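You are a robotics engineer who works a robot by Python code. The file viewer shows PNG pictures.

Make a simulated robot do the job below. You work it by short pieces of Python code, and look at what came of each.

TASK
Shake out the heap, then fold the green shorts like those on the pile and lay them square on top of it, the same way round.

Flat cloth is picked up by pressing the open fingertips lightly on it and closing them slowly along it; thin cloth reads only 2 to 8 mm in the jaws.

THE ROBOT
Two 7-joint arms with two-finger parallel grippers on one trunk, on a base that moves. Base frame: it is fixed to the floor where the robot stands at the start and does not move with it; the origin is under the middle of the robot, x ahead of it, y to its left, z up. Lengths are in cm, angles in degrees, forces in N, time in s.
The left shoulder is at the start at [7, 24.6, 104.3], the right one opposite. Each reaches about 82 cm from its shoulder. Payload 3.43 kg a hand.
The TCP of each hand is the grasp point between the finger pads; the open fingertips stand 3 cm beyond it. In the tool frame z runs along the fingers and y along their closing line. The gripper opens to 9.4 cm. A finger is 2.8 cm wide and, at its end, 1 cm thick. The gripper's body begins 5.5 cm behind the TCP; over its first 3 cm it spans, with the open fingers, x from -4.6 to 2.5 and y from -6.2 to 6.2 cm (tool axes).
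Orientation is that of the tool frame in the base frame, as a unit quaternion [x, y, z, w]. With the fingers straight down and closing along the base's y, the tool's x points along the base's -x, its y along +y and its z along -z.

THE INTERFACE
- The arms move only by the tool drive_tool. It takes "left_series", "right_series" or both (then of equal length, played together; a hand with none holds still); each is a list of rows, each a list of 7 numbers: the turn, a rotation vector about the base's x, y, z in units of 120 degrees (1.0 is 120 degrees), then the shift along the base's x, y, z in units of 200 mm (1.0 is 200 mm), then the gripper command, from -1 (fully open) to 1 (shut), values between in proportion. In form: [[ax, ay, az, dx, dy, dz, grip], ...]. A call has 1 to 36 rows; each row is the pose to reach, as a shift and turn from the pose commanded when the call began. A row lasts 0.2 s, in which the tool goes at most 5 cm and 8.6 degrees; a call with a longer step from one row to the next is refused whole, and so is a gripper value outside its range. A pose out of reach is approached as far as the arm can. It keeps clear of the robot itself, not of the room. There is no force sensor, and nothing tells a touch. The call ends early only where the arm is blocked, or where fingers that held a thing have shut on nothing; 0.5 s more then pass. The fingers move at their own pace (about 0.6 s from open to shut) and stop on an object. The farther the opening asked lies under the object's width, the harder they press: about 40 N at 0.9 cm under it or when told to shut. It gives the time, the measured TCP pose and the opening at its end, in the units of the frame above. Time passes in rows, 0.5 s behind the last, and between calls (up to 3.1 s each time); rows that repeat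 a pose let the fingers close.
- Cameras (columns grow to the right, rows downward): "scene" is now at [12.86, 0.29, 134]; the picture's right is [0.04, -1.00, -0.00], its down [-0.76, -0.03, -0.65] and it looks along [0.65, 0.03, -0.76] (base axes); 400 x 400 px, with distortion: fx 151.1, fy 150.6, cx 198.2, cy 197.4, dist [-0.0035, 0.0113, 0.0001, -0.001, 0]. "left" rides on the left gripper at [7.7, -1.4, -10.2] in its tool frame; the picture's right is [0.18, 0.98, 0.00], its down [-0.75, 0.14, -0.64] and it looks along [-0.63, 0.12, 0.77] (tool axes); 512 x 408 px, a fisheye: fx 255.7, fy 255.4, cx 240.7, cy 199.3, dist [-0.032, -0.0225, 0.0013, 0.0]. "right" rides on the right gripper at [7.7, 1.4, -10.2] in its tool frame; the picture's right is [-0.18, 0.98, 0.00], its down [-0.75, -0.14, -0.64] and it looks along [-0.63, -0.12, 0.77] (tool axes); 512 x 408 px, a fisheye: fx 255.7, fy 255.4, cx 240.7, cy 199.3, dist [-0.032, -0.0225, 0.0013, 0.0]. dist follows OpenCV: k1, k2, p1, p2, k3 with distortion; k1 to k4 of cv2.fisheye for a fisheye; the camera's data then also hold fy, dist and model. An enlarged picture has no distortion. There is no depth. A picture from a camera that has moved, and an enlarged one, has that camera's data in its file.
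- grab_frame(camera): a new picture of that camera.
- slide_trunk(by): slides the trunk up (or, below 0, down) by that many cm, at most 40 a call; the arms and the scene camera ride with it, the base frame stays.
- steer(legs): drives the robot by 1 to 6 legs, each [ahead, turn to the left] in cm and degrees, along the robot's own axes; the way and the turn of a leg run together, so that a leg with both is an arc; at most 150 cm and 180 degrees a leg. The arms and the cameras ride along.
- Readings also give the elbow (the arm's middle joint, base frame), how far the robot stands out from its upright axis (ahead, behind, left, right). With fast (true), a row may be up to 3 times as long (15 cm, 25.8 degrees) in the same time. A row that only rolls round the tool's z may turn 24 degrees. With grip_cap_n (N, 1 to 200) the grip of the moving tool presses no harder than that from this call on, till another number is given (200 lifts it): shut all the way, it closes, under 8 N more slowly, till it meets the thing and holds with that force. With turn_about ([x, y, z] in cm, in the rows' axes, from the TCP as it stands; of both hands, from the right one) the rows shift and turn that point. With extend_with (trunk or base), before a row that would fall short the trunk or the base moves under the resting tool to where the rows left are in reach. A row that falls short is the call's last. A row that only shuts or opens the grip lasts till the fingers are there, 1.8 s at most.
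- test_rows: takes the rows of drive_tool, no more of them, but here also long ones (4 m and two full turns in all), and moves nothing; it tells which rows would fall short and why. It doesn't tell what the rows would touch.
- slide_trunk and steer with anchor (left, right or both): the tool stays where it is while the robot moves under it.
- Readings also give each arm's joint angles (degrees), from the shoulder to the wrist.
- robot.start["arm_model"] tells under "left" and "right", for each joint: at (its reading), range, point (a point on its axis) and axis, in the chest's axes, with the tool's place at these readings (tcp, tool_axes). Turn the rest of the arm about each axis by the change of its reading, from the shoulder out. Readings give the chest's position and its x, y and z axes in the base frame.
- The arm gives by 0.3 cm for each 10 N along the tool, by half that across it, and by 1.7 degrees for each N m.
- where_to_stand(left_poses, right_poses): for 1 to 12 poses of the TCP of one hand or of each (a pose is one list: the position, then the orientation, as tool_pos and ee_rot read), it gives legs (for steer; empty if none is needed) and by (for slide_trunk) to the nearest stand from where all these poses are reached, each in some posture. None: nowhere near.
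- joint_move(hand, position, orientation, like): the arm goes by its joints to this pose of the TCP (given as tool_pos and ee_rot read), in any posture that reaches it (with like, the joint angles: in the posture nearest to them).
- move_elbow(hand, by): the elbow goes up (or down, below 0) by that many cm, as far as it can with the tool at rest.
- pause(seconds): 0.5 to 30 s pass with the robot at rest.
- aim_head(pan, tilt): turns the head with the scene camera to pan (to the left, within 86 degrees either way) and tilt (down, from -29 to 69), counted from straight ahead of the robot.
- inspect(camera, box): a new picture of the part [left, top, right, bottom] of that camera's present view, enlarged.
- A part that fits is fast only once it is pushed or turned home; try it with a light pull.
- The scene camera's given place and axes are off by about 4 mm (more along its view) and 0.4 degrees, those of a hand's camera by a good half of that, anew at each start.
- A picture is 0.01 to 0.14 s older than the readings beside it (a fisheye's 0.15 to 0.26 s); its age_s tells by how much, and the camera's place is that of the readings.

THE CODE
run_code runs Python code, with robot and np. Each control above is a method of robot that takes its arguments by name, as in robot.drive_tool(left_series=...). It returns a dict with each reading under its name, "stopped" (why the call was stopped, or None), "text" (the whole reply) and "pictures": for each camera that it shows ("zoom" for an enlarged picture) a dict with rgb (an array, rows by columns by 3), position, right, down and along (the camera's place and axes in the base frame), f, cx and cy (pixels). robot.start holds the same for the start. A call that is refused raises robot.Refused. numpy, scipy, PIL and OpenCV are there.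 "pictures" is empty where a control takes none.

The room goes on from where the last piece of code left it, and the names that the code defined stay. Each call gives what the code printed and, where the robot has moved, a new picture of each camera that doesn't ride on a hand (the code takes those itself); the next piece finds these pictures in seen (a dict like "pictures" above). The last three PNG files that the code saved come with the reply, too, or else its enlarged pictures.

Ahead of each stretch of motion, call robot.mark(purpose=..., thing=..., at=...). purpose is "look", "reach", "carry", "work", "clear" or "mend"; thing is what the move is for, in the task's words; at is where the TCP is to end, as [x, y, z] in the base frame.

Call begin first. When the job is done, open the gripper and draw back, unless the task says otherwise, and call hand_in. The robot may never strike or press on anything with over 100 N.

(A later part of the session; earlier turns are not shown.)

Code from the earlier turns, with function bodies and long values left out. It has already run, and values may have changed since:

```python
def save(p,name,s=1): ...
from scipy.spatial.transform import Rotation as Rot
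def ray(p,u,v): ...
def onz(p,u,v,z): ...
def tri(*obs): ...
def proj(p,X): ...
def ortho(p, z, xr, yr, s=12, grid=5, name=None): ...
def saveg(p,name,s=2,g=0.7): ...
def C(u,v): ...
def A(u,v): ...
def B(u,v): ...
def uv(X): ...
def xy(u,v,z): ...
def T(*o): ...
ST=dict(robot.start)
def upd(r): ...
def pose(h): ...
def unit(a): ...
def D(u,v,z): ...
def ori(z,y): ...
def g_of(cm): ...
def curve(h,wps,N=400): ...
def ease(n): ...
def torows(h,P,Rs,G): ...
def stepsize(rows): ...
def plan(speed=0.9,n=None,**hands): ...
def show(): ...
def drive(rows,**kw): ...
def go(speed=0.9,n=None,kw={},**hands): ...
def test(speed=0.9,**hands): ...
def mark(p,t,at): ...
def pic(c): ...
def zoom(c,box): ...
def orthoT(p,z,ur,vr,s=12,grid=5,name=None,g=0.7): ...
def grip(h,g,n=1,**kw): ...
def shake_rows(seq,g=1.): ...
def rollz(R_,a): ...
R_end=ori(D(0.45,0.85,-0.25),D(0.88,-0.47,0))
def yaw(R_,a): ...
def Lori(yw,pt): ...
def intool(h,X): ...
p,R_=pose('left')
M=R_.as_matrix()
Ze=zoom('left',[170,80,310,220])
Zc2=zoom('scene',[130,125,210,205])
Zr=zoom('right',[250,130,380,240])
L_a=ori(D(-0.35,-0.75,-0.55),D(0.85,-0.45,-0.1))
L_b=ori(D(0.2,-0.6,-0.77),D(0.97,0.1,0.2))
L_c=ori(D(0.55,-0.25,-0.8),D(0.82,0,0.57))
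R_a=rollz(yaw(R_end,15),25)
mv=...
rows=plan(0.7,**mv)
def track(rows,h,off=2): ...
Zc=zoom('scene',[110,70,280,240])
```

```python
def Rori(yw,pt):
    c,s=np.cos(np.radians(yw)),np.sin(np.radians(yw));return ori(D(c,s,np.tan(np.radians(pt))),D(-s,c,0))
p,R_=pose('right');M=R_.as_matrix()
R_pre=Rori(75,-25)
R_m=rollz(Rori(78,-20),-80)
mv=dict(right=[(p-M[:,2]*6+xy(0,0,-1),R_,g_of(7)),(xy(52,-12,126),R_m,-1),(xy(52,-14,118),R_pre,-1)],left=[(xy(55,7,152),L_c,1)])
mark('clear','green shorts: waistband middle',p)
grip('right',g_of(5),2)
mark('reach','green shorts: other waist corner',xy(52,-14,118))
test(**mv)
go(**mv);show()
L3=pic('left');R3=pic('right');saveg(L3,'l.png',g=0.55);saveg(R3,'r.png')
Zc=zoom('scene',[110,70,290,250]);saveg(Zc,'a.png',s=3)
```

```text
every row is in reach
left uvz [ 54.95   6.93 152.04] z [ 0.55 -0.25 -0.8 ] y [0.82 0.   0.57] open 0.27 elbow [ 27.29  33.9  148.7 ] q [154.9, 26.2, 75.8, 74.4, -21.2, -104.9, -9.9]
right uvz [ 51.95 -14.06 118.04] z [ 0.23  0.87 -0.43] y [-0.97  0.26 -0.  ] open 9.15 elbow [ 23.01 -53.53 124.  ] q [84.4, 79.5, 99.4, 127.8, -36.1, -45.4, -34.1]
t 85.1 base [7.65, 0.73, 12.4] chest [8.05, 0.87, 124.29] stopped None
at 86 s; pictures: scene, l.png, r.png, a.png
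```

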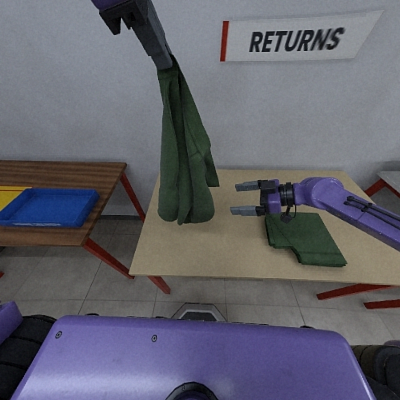

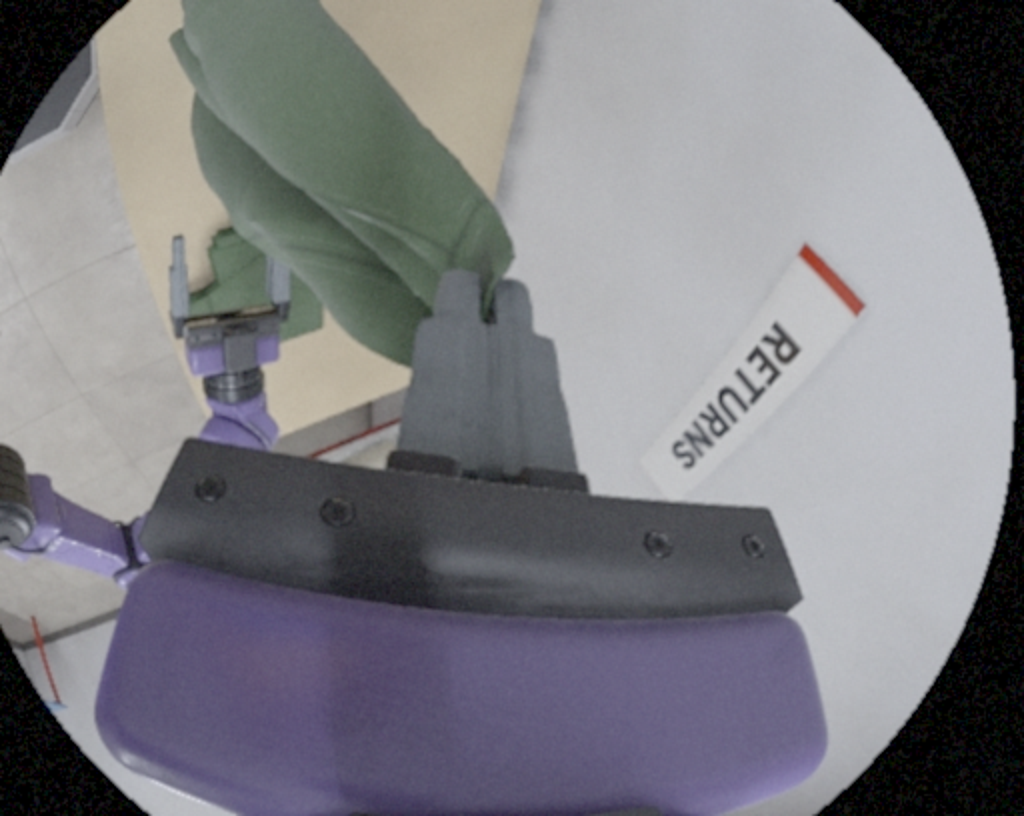

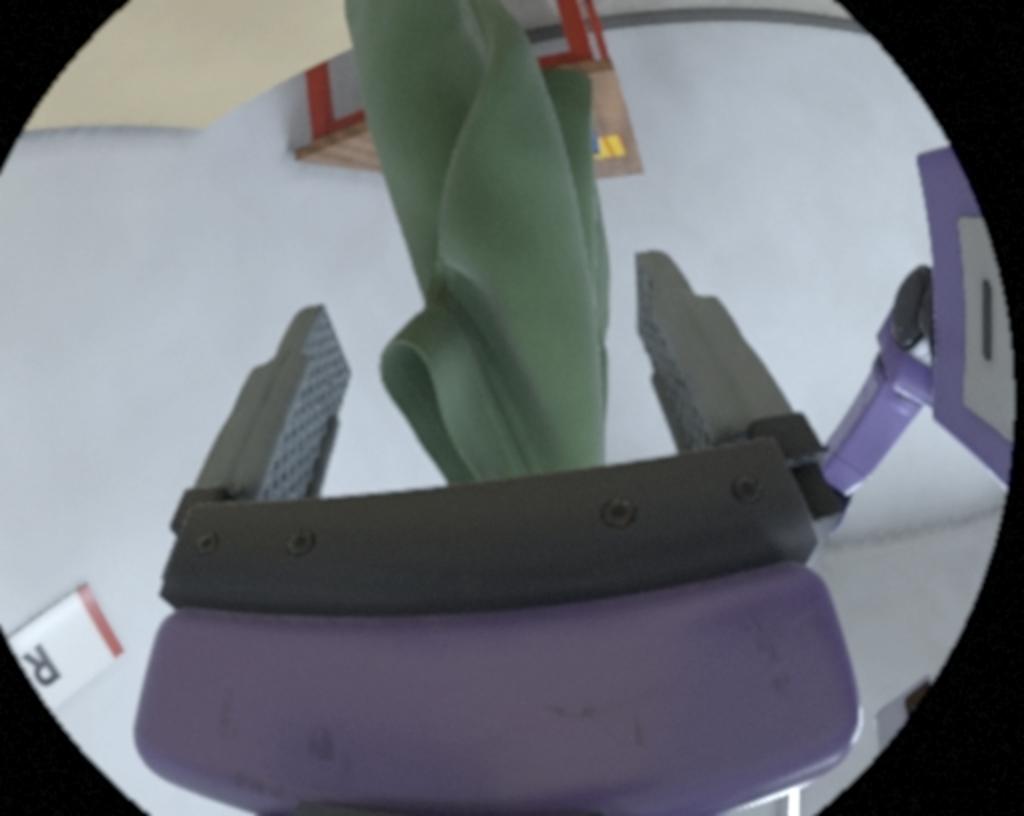

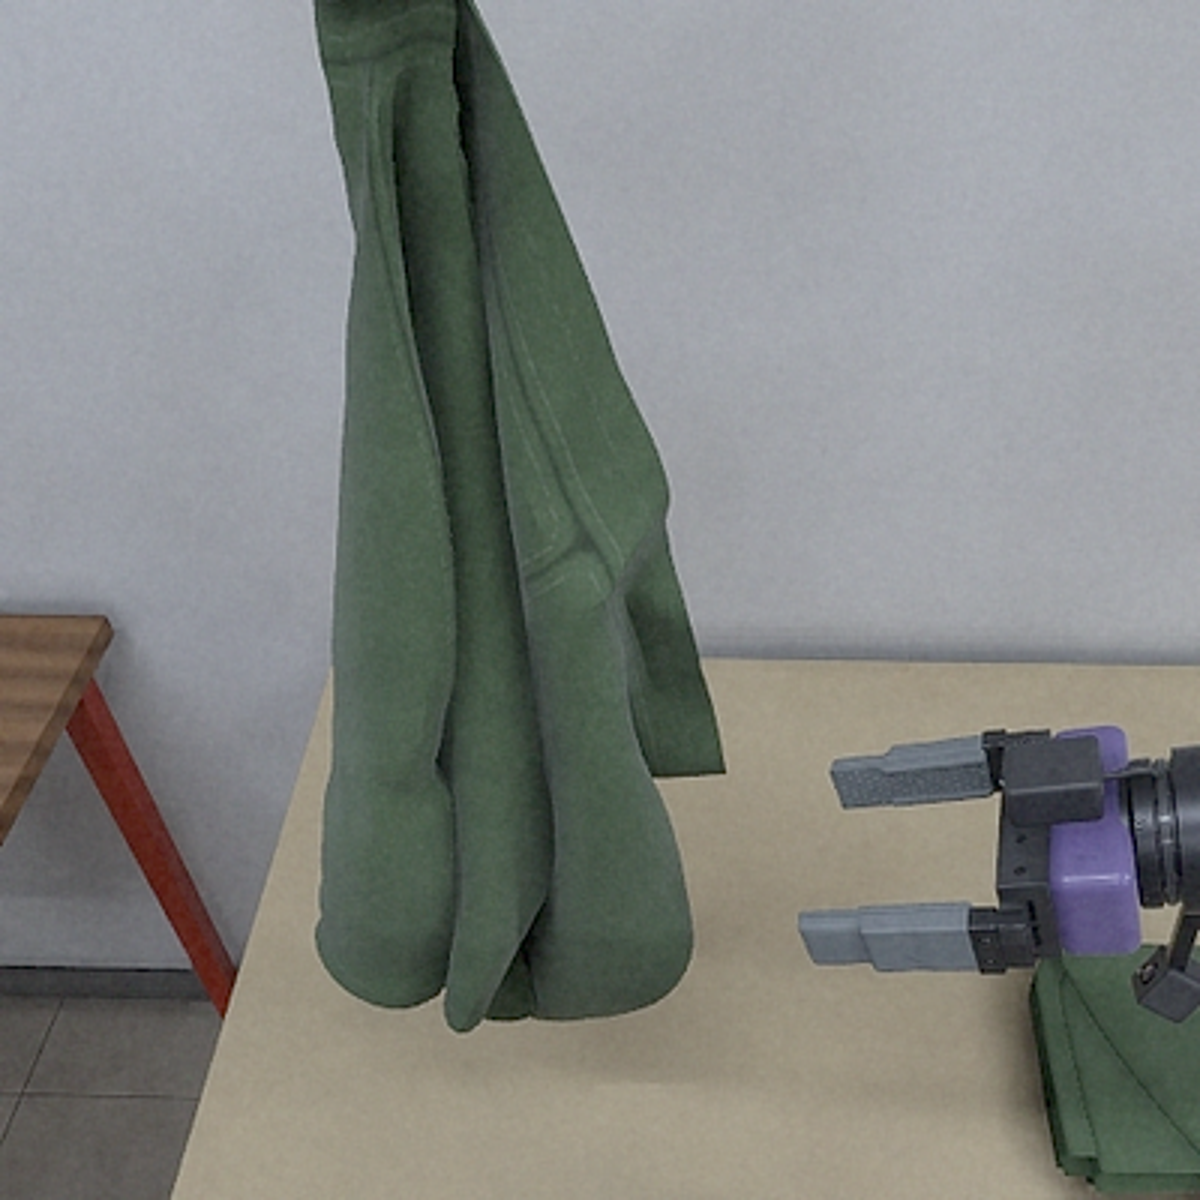

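```python
Za=zoom('right',[160,90,310,240]);saveg(Za,'a.png',g=0.55)
Zd=zoom('scene',[175,140,242,207]);saveg(Zd,'b.png',s=3,g=0.55)
print(T((R3,398/2,343/2),(Zc,725/3,772/3)))
```

```text
(array([ 58.04,   6.37, 117.54]), array([ 58.01,  -6.64, 117.54]), [0.4, 0.4])
at 89 s; pictures: a.png, b.png
```

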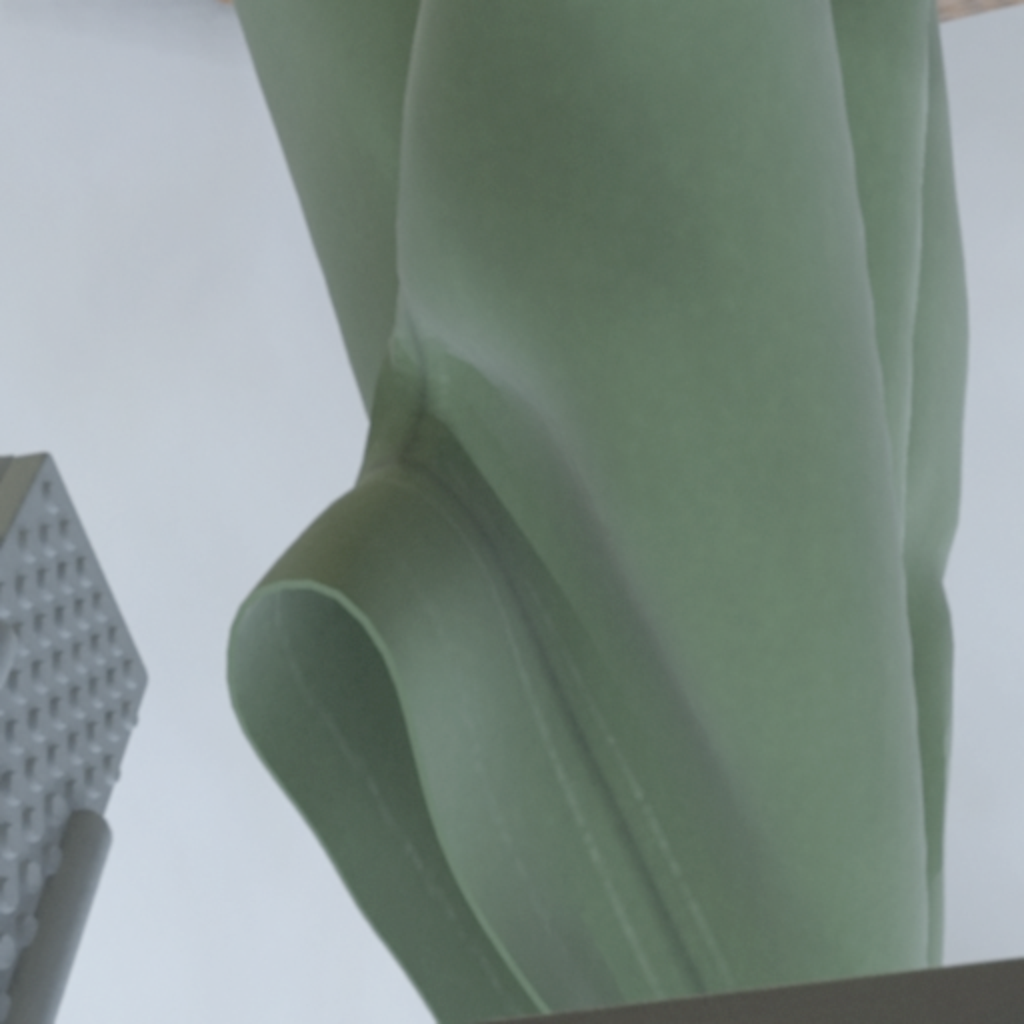

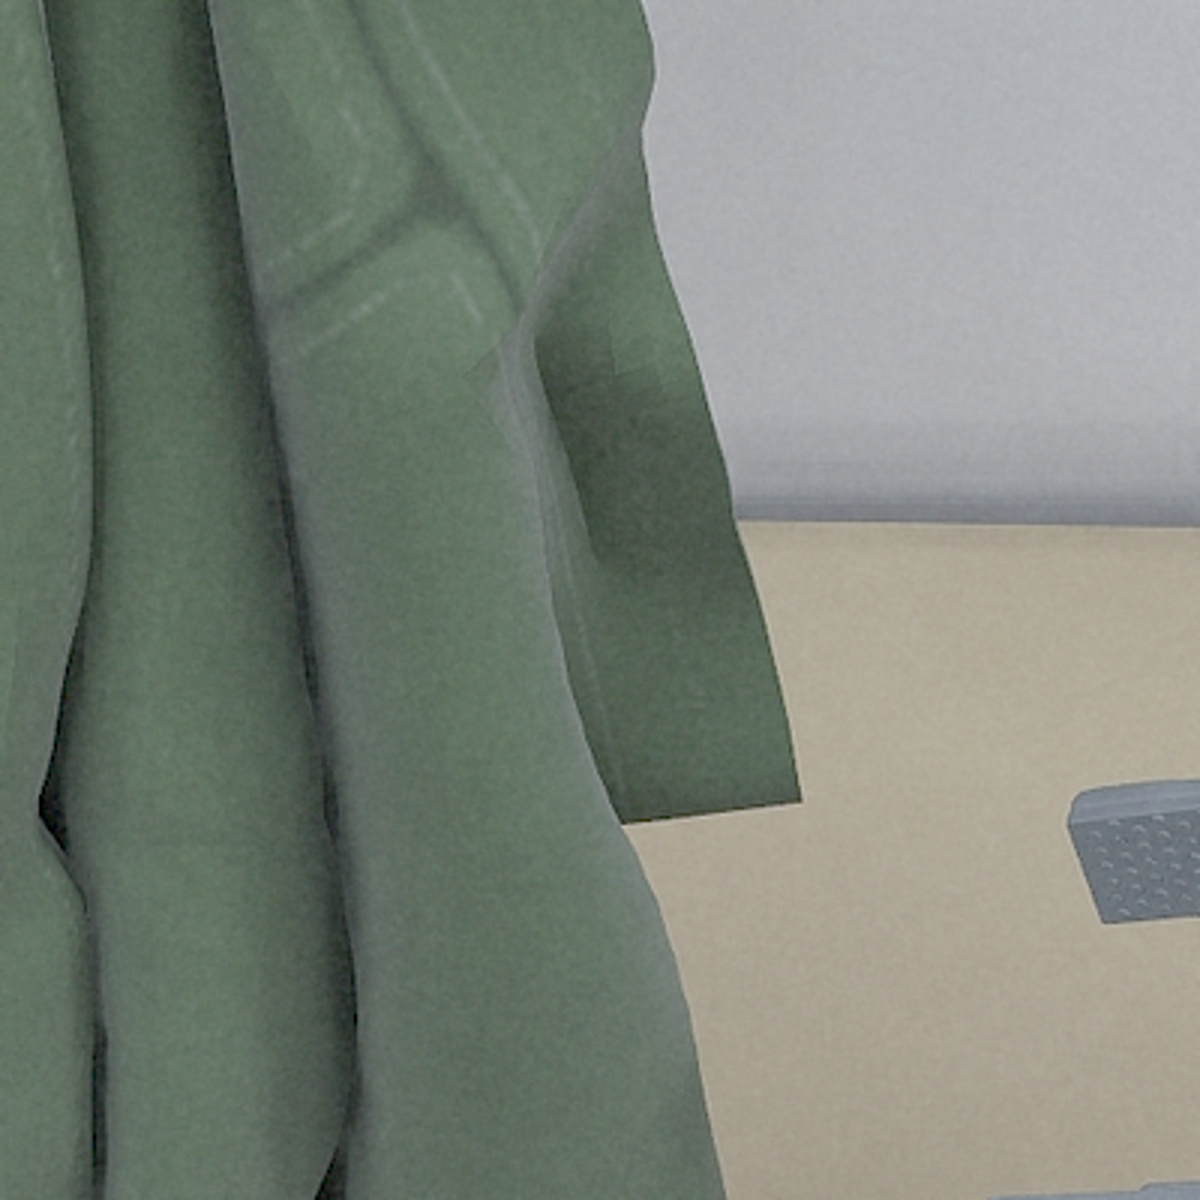

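```python
for pt in ((290,582),(320,586),(345,600),(370,630)):
    print(pt,T((Za,pt[0]/2,pt[1]/2),(Zd,802/3,802/3)))
for pt in ((385,472),(410,474),(435,490)):
    print(pt,T((Za,pt[0]/2,pt[1]/2),(Zd,625/3,824/3)))
for (u_,v_) in ((400,700),(440,840),(520,980)):
    best=min(((tri((Za,u_/2,v_/2),(Zd,a_/3,b_/3))[1][0],a_,b_) for a_,b_ in zip(np.interp(np.arange(130,802,5),[130,220,330,520,650,802],[643,655,688,735,775,802]),np.arange(130,802,5))))
    print(best,T((Za,u_/2,v_/2),(Zd,best[1]/3,best[2]/3))[1])
```

```text
(290, 582) (array([ 58.26,   6.24, 117.66]), array([ 58.2 ,  -6.82, 117.66]), [0.15, 0.15])
(320, 586) (array([ 57.93,   6.25, 117.85]), array([ 57.88,  -6.74, 117.85]), [0.05, 0.05])
(345, 600) (array([ 57.64,   6.24, 118.1 ]), array([ 57.59,  -6.68, 118.1 ]), [0.03, 0.03])
(370, 630) (array([ 57.31,   6.2 , 118.51]), array([ 57.26,  -6.65, 118.51]), [0.1, 0.1])
(385, 472) (array([ 57.56,   9.58, 116.68]), array([ 58.25,  -3.41, 116.68]), [0.01, 0.01])
(410, 474) (array([ 57.25,   9.56, 116.84]), array([ 57.94,  -3.36, 116.84]), [0.12, 0.12])
(435, 490) (array([ 56.91,   9.52, 117.16]), array([ 57.6 ,  -3.33, 117.16]), [0.14, 0.14])
(0.0, np.float64(792.7631578947369), np.int64(750)) [ 57.27  -6.3  119.69]
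(0.01, np.float64(775.8881578947369), np.int64(655)) [ 57.32  -5.78 121.96]
(0.01, np.float64(745.7692307692307), np.int64(555)) [ 56.82  -4.97 124.6 ]
at 89 s; pictures: none, as the robot has not moved
```

```python
R_R=Rori(88,-19);M=R_R.as_matrix()
gp=xy(58.3,-6.75,117.85)+M[:,2]*0.5-M[:,0]*1.5
mark('reach','green shorts: other waist corner',gp)
mv=dict(right=[(gp-M[:,2]*5,R_R,g_of(4.8)),(gp,R_R,g_of(4.6))]);test(**mv)
go(speed=0.55,**mv);show()
Za=zoom('right',[160,70,330,240]);saveg(Za,'a.png',g=0.55)
Zd=zoom('scene',[175,140,242,207]);saveg(Zd,'b.png',s=2,g=0.55)
```

```text
every row is in reach
left uvz [ 54.94   6.93 152.03] z [ 0.55 -0.25 -0.8 ] y [0.82 0.   0.57] open 0.27 elbow [ 27.36  33.78 148.5 ] q [154.9, 26.0, 75.8, 73.9, -20.9, -105.2, -10.0]
right uvz [ 58.33  -5.81 119.07] z [ 0.03  0.95 -0.32] y [-1.    0.04  0.  ] open 4.46 elbow [ 34.04 -47.42 122.  ] q [82.0, 54.2, 101.2, 105.1, -23.7, -52.1, -46.5]
t 91.5 base [7.65, 0.73, 12.4] chest [8.04, 0.87, 124.11] stopped None
at 92 s; pictures: scene, a.png, b.png
```

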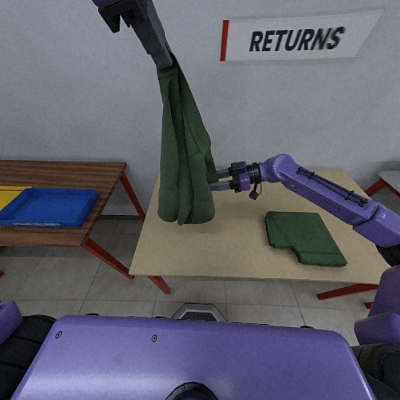

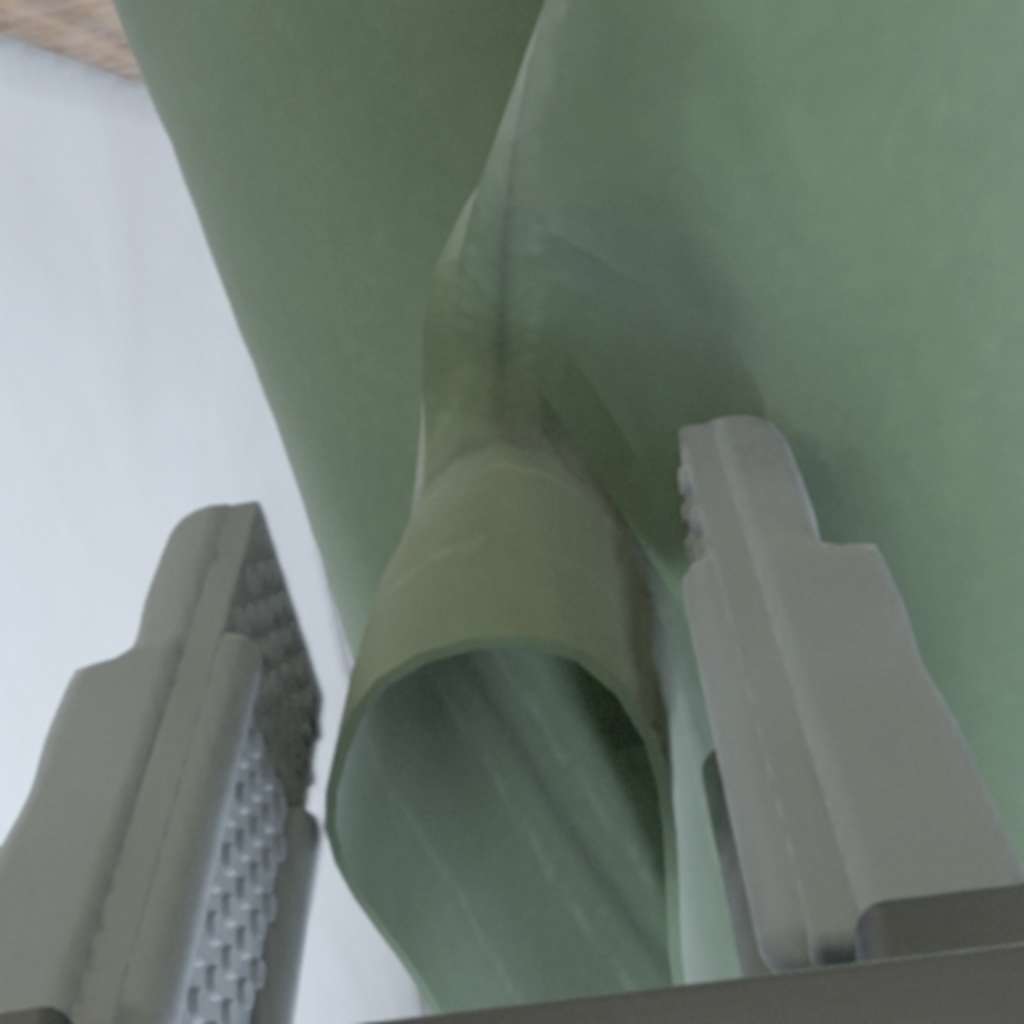

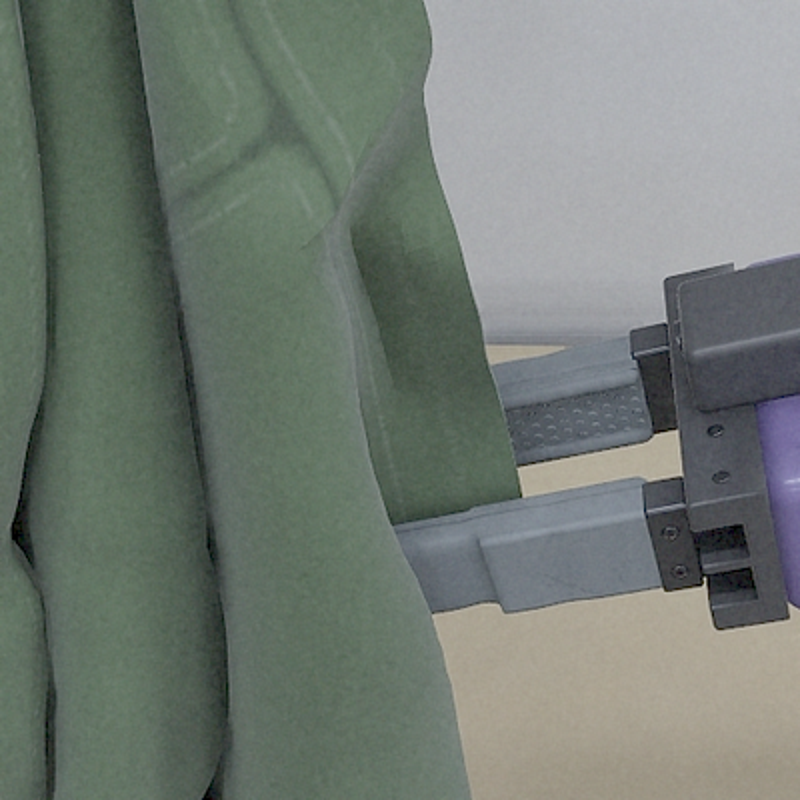

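```python
mark('work','green shorts: pinch other waist corner',pose('right')[0])
p,R_=pose('right');go(n=4,right=[(p+xy(0,0,0.1),R_,1)]);print(ST['right_opening'])
def hold(side,pitch,inw=0):
    s=1 if side=='left' else -1;a=np.radians(pitch)
    R_=ori(D(np.cos(a),0,-np.sin(a)),s*D(np.sin(a),0,np.cos(a)))
    return R_*Rot.from_rotvec([0,-np.radians(inw),0])
print(uv(hold('left',50,10).as_matrix().T),uv(hold('right',50,10).as_matrix().T))
cv=-2
mv=dict(left=[(xy(58,12,147),hold('left',52,14),1),(xy(62,cv+17,138),hold('left',50,10),1)],right=[(xy(60,-14,126),hold('right',50,45),1),(xy(62,cv-17,138),hold('right',50,10),1)])
rows=plan(0.75,**mv);print(robot.test_rows(**rows)['text']);print(np.linalg.norm(track(rows,'left',1.5)-track(rows,'right',1.5),axis=1))
saveg(zoom('right',[160,70,330,240]),'a.png',g=0.55)
```

```text
0.67
[[ 0.11  0.98 -0.13]
 [ 0.77 -0.    0.64]
 [ 0.63 -0.17 -0.75]] [[ 0.11 -0.98 -0.13]
 [-0.77  0.   -0.64]
 [ 0.63  0.17 -0.75]]
every row is in reach
[34.01 33.85 33.58 33.24 32.86 32.47 32.1  31.82 31.7  31.64 31.68 31.92
 32.43 33.08 33.48]
at 99 s; pictures: scene, a.png
```

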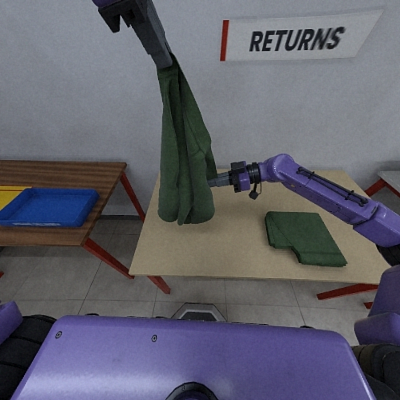

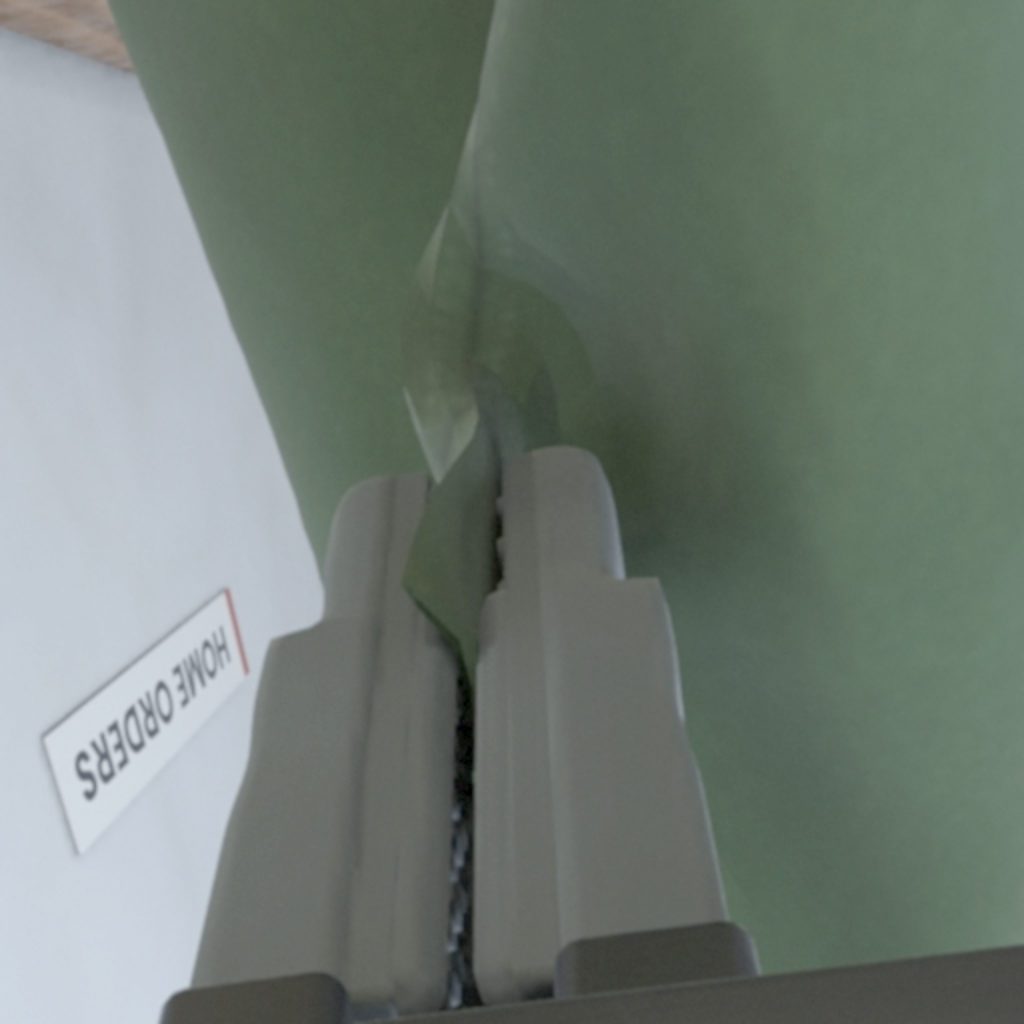

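```python
mark('work','green shorts: spread by the waistband',xy(62,cv-17,138))
drive(rows);show()
L3=pic('left');R3=pic('right');saveg(L3,'l.png',g=0.55);saveg(R3,'r.png')
Zc=zoom('scene',[110,80,300,270]);saveg(Zc,'a.png',s=3,g=0.6)
```

```text
left uvz [ 62.    14.98 138.02] z [ 0.63 -0.18 -0.75] y [ 0.76 -0.    0.64] open 0.27 elbow [ 28.9   42.35 141.9 ] q [144.4, 45.6, 70.7, 99.4, -50.1, -85.3, -15.6]
right uvz [ 62.04 -18.98 138.  ] z [ 0.63  0.18 -0.76] y [-0.77  0.   -0.64] open 0.66 elbow [ 31.85 -45.79 136.7 ] q [125.2, 49.7, 94.2, 99.4, -55.2, -100.4, -9.9]
t 102.4 base [7.65, 0.73, 12.4] chest [8.06, 0.88, 124.37] stopped None
at 103 s; pictures: scene, l.png, r.png, a.png
```

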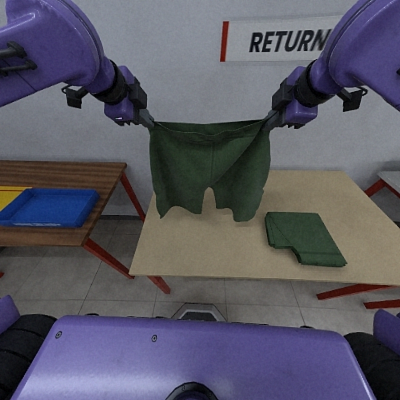

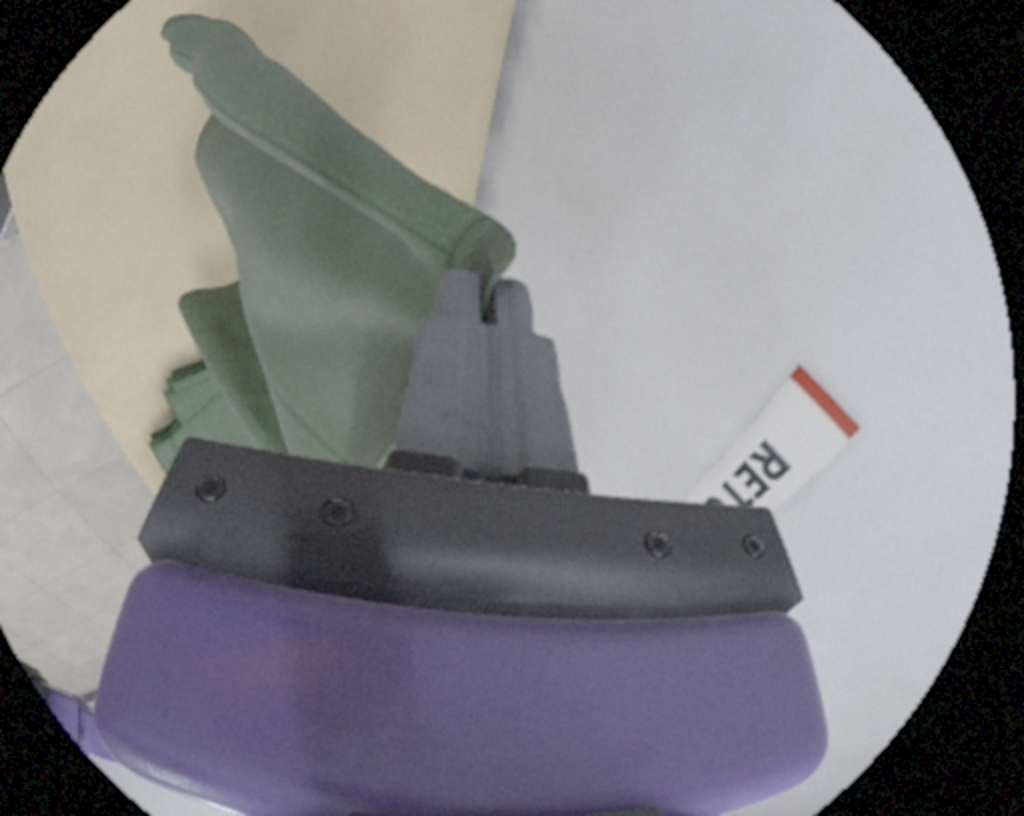

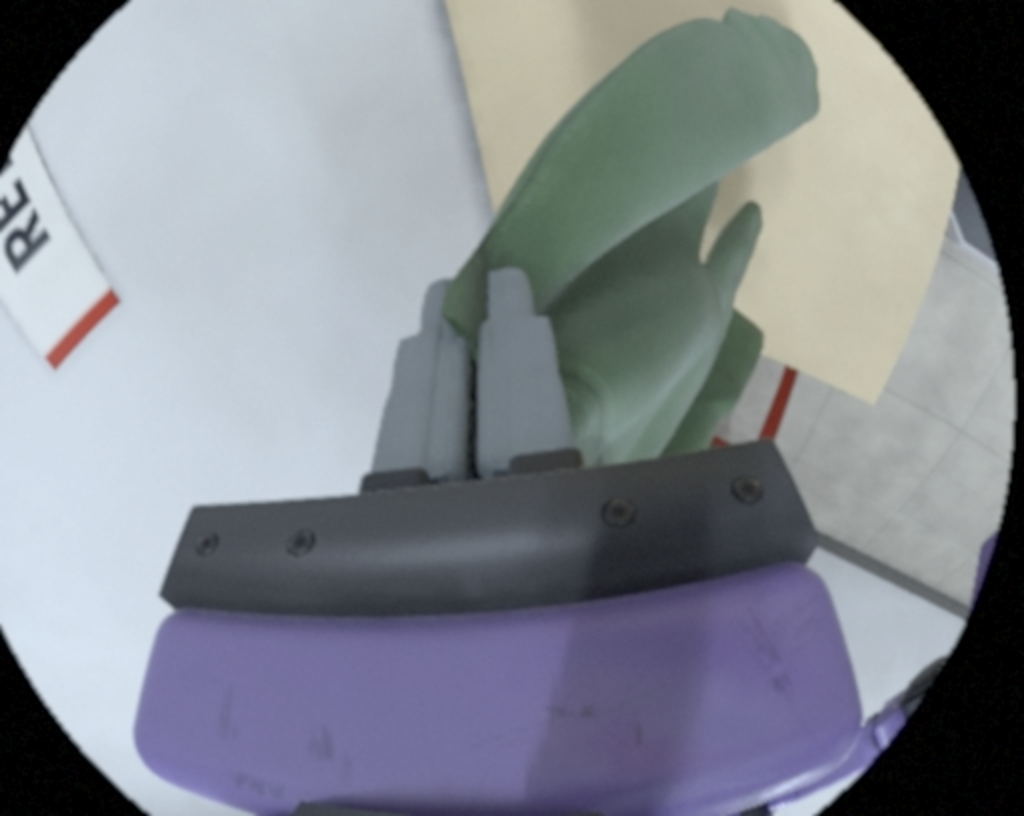

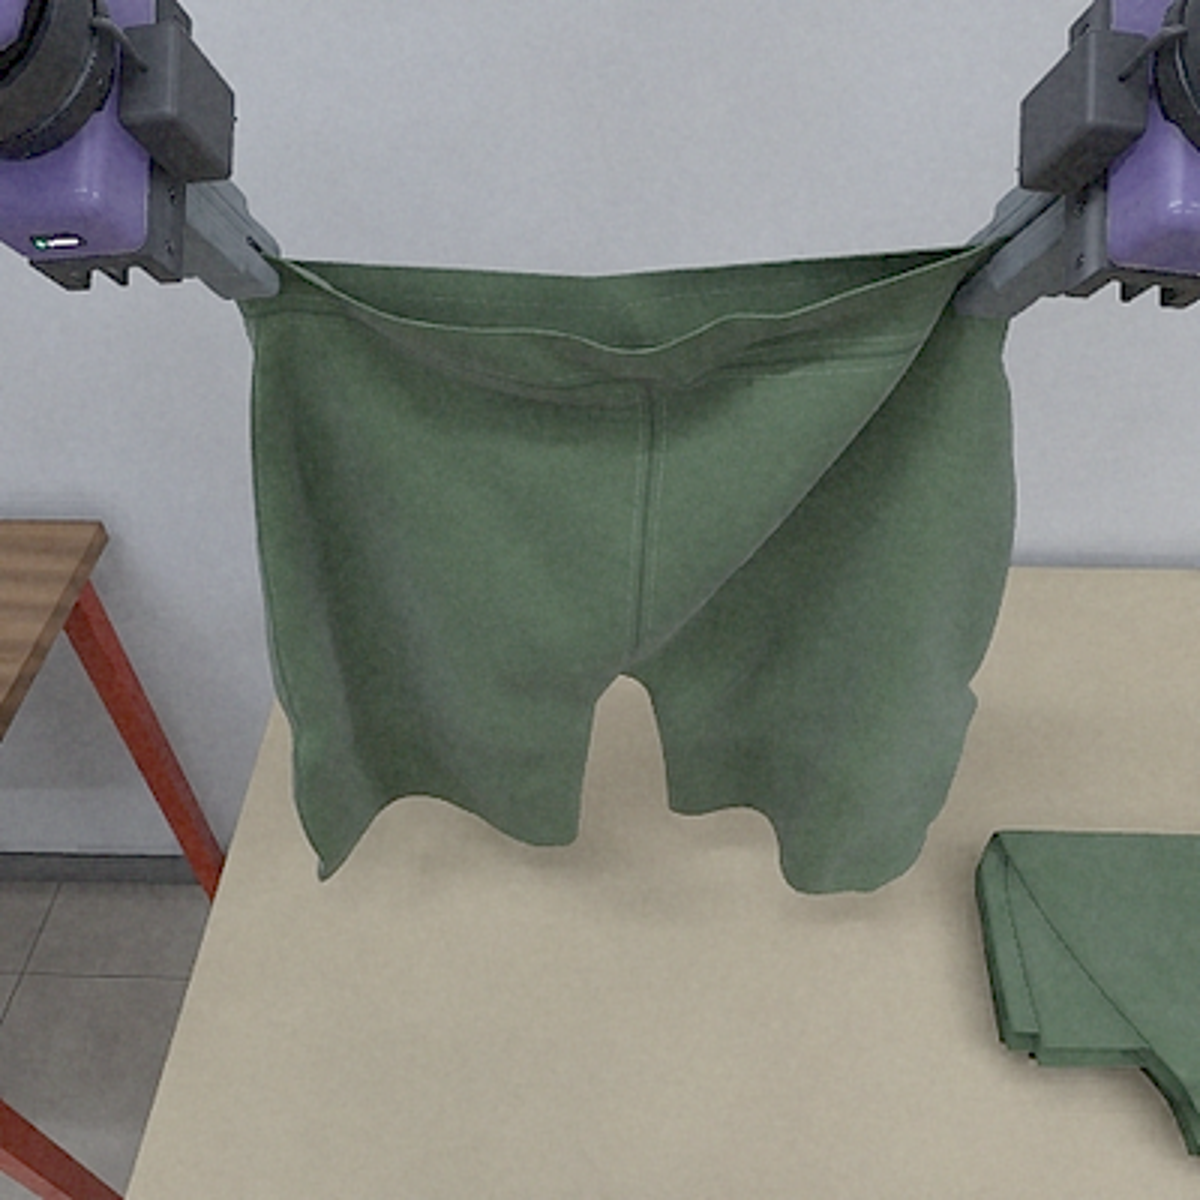

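```python
mark('work','green shorts: shake out',pose('right')[0])
seq=[(3,0,6),(-3,0,-4),(4,0,6),(-3,0,-4),(4,0,6),(-2,0,-3),(0,0,0),(0,0,0),(0,0,0)]
drive({'left_series':shake_rows([(a,0.25,c) for a,b,c in seq]),'right_series':shake_rows([(a,-0.25,c) for a,b,c in seq])},fast=True);show()
L3=pic('left');R3=pic('right');saveg(L3,'l.png',g=0.55);saveg(R3,'r.png')
Zc=zoom('scene',[110,80,300,270]);saveg(Zc,'a.png',s=3,g=0.6)
```

```text
left uvz [ 61.71  15.14 138.15] z [ 0.64 -0.18 -0.75] y [ 0.76 -0.    0.65] open 0.27 elbow [ 28.73  42.49 141.8 ] q [144.5, 46.0, 70.7, 99.6, -50.1, -85.2, -15.9]
right uvz [ 61.85 -19.22 138.07] z [ 0.63  0.17 -0.76] y [-0.77  0.   -0.64] open 0.66 elbow [ 31.82 -45.89 136.6 ] q [125.2, 49.9, 94.3, 99.3, -55.1, -100.6, -10.1]
t 106.1 base [7.63, 0.72, 12.4] chest [7.87, 0.83, 124.33] stopped None
at 107 s; pictures: scene, l.png, r.png, a.png
```

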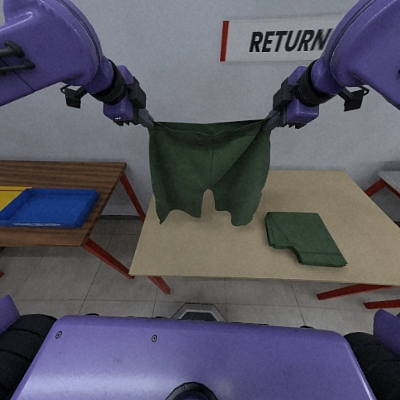

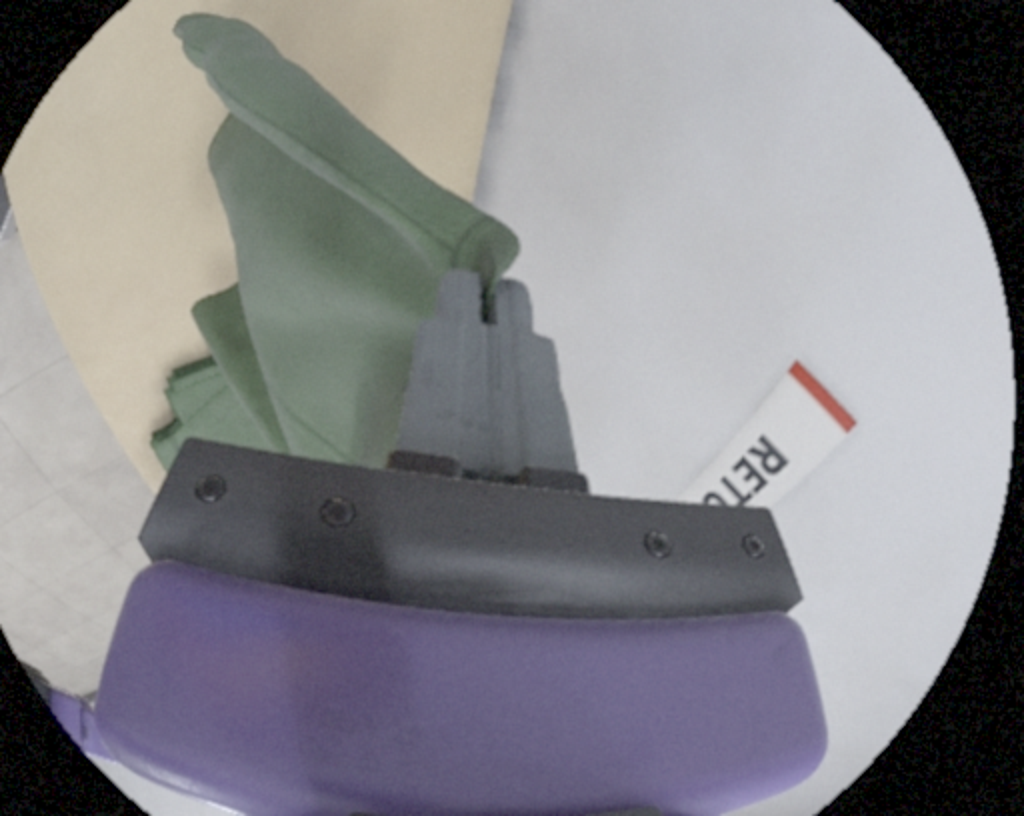

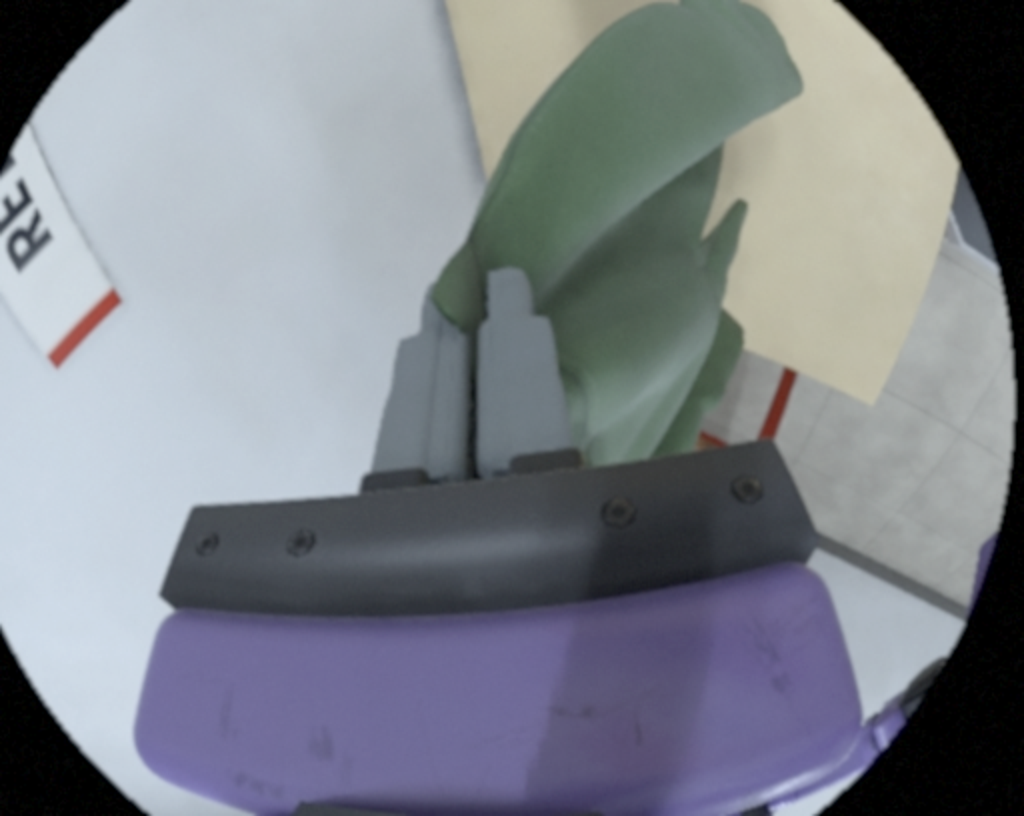

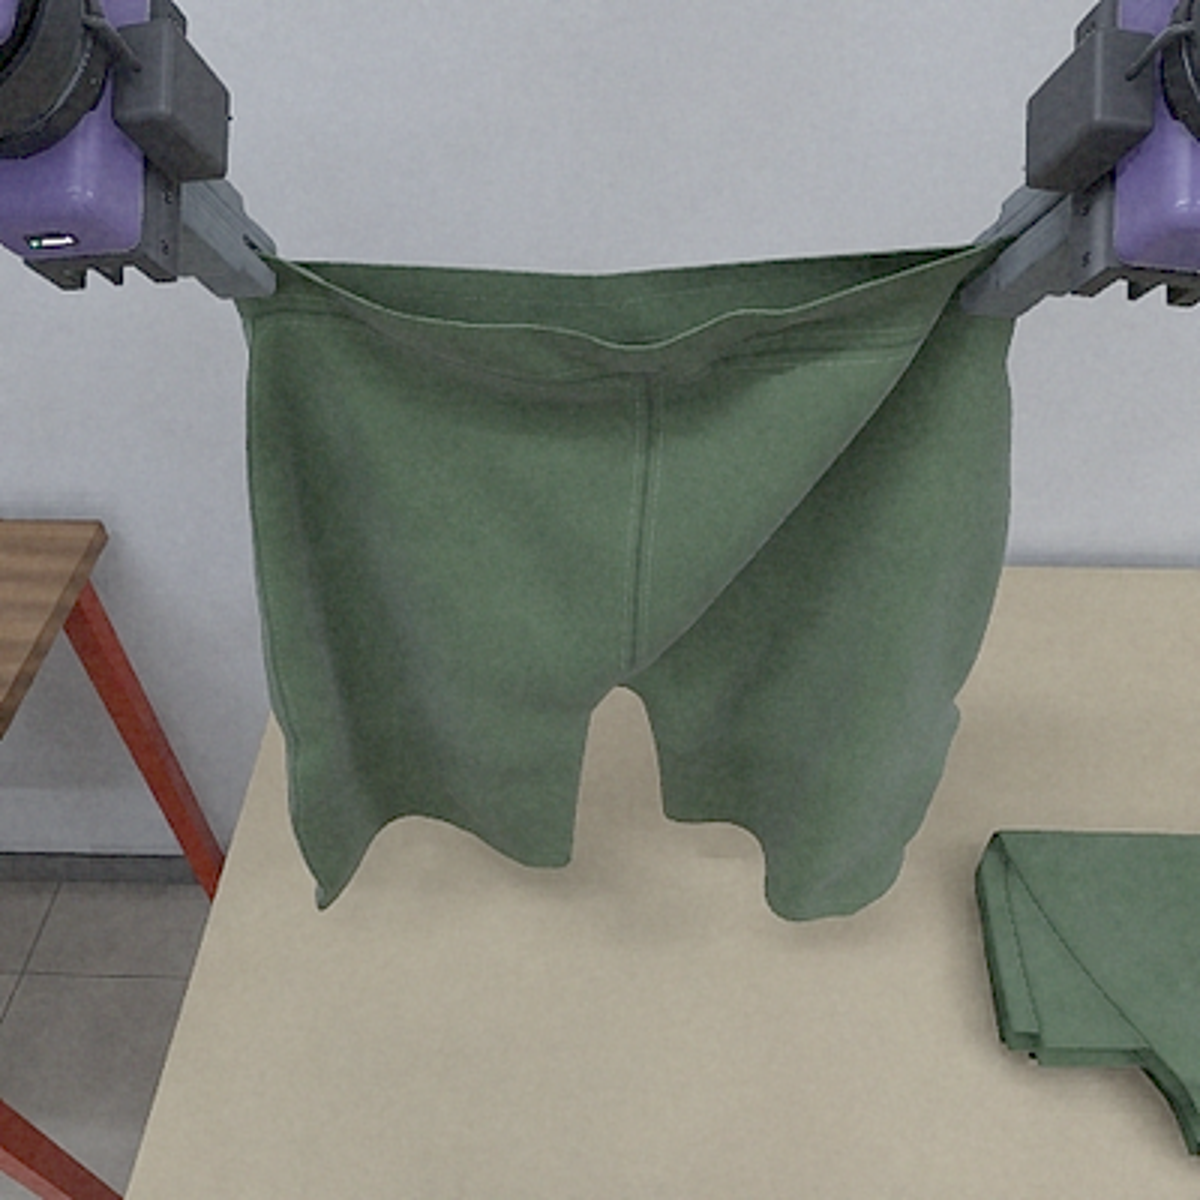

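```python
print(T((Zc,320/3,908/3),(L3,178/2,30/2)),T((Zc,790/3,918/3),(R3,802/2,88/2)))
Zk=zoom('scene',[100,245,160,305]);saveg(Zk,'a.png')
def both(pts,w=17.3):
    return dict(left=[(xy(u_,cv+w,z_),hold('left',pt,iw),1) for u_,z_,pt,iw in pts],right=[(xy(u_,cv-w,z_),hold('right',pt,iw),1) for u_,z_,pt,iw in pts])
for uf in (91,93,95):
    print(uf);test(**both([(uf-10,136,32,8),(uf,131,20,6),(uf-8,123,28,6),(66,103,42,6),(50,90,52,6),(43,86,55,6)]))
```

```text
(array([55.62, 32.17, 86.3 ]), array([61.37, 19.05, 86.3 ]), [1.34, 1.34]) (array([61.55, -3.36, 89.66]), array([ 59.27, -16.91,  89.66]), [0.58, 0.58])
91
every row is in reach
93
every row is in reach
95
left hand would fall short: row 9, 10 (row 9: the arm is stretched; short by 1.7 cm and 2.0 degrees; another posture of the arm reaches the last pose; with extend_with the robot looks for a place from which the rows are in reach)
right hand would fall short: row 9, 10 (row 9: the arm is stretched; short by 1.5 cm and 1.0 degrees; another posture of the arm reaches the last pose; with extend_with the robot looks for a place from which the rows are in reach)
at 111 s; pictures: scene, a.png
```

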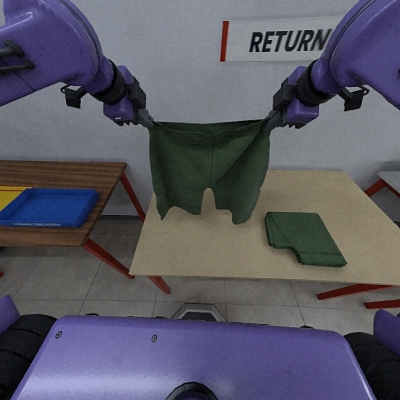

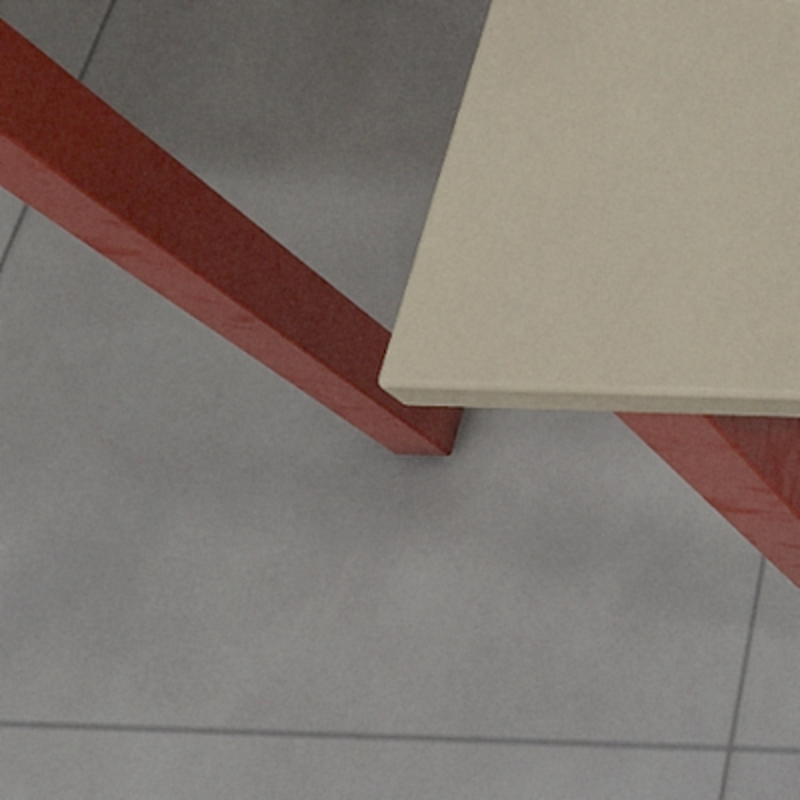

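```python
mark('carry','green shorts: lay flat on the table',xy(69,cv-17.3,138))
upd(robot.steer(legs=[[7,0.3]]));show()
lay=both([(90,136,32,8),(100,131.5,20,6),(92,124.5,27,6),(70,105,42,6),(52,91,56,6),(43,86,62,6)])
test(**lay)
print(len(plan(0.95,**lay)['left_series']))
```

```text
left uvz [ 68.62  15.33 138.21] z [ 0.64 -0.18 -0.75] y [ 0.76 -0.    0.65] open 0.27 elbow [ 35.71  42.55 141.8 ] q [144.5, 46.0, 70.7, 99.6, -50.1, -85.2, -15.9]
right uvz [ 68.92 -19.02 138.13] z [ 0.63  0.18 -0.76] y [-0.77 -0.   -0.64] open 0.66 elbow [ 39.12 -45.81 136.6 ] q [125.2, 49.9, 94.2, 99.3, -55.1, -100.6, -10.1]
t 112.6 base [15.13, 2.49, 13.0] chest [14.67, 2.33, 124.33] stopped None
every row is in reach
30
at 113 s; pictures: scene
```

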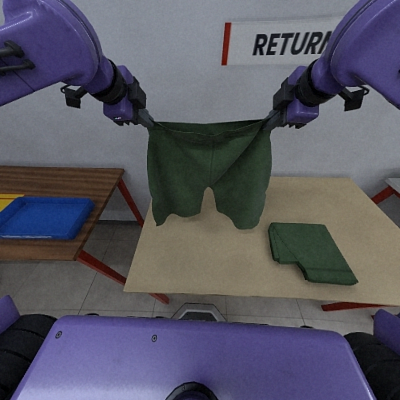

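```python
mark('carry','green shorts: lay flat on the table',xy(43,cv-17.3,86))
go(speed=0.95,**lay);show()
L3=pic('left');R3=pic('right');saveg(L3,'l.png',g=0.55);saveg(R3,'r.png')
Zc=zoom('scene',[110,150,300,310]);saveg(Zc,'a.png',s=3,g=0.6)
```

```text
left uvz [43.27 15.14 85.94] z [ 0.47 -0.12 -0.87] y [ 0.88 -0.    0.47] open 0.26 elbow [ 41.73  44.66 120.5 ] q [86.0, 49.8, 34.9, 143.1, -151.7, -80.4, 53.6]
right uvz [ 43.39 -19.21  85.84] z [ 0.47  0.1  -0.88] y [-0.88 -0.   -0.47] open 0.66 elbow [ 33.11 -51.52 116.9 ] q [62.7, 68.0, 56.9, 143.7, -155.9, -77.8, 33.2]
t 119.7 base [15.1, 2.48, 13.0] chest [14.97, 2.39, 124.33] stopped None
at 120 s; pictures: scene, l.png, r.png, a.png
```

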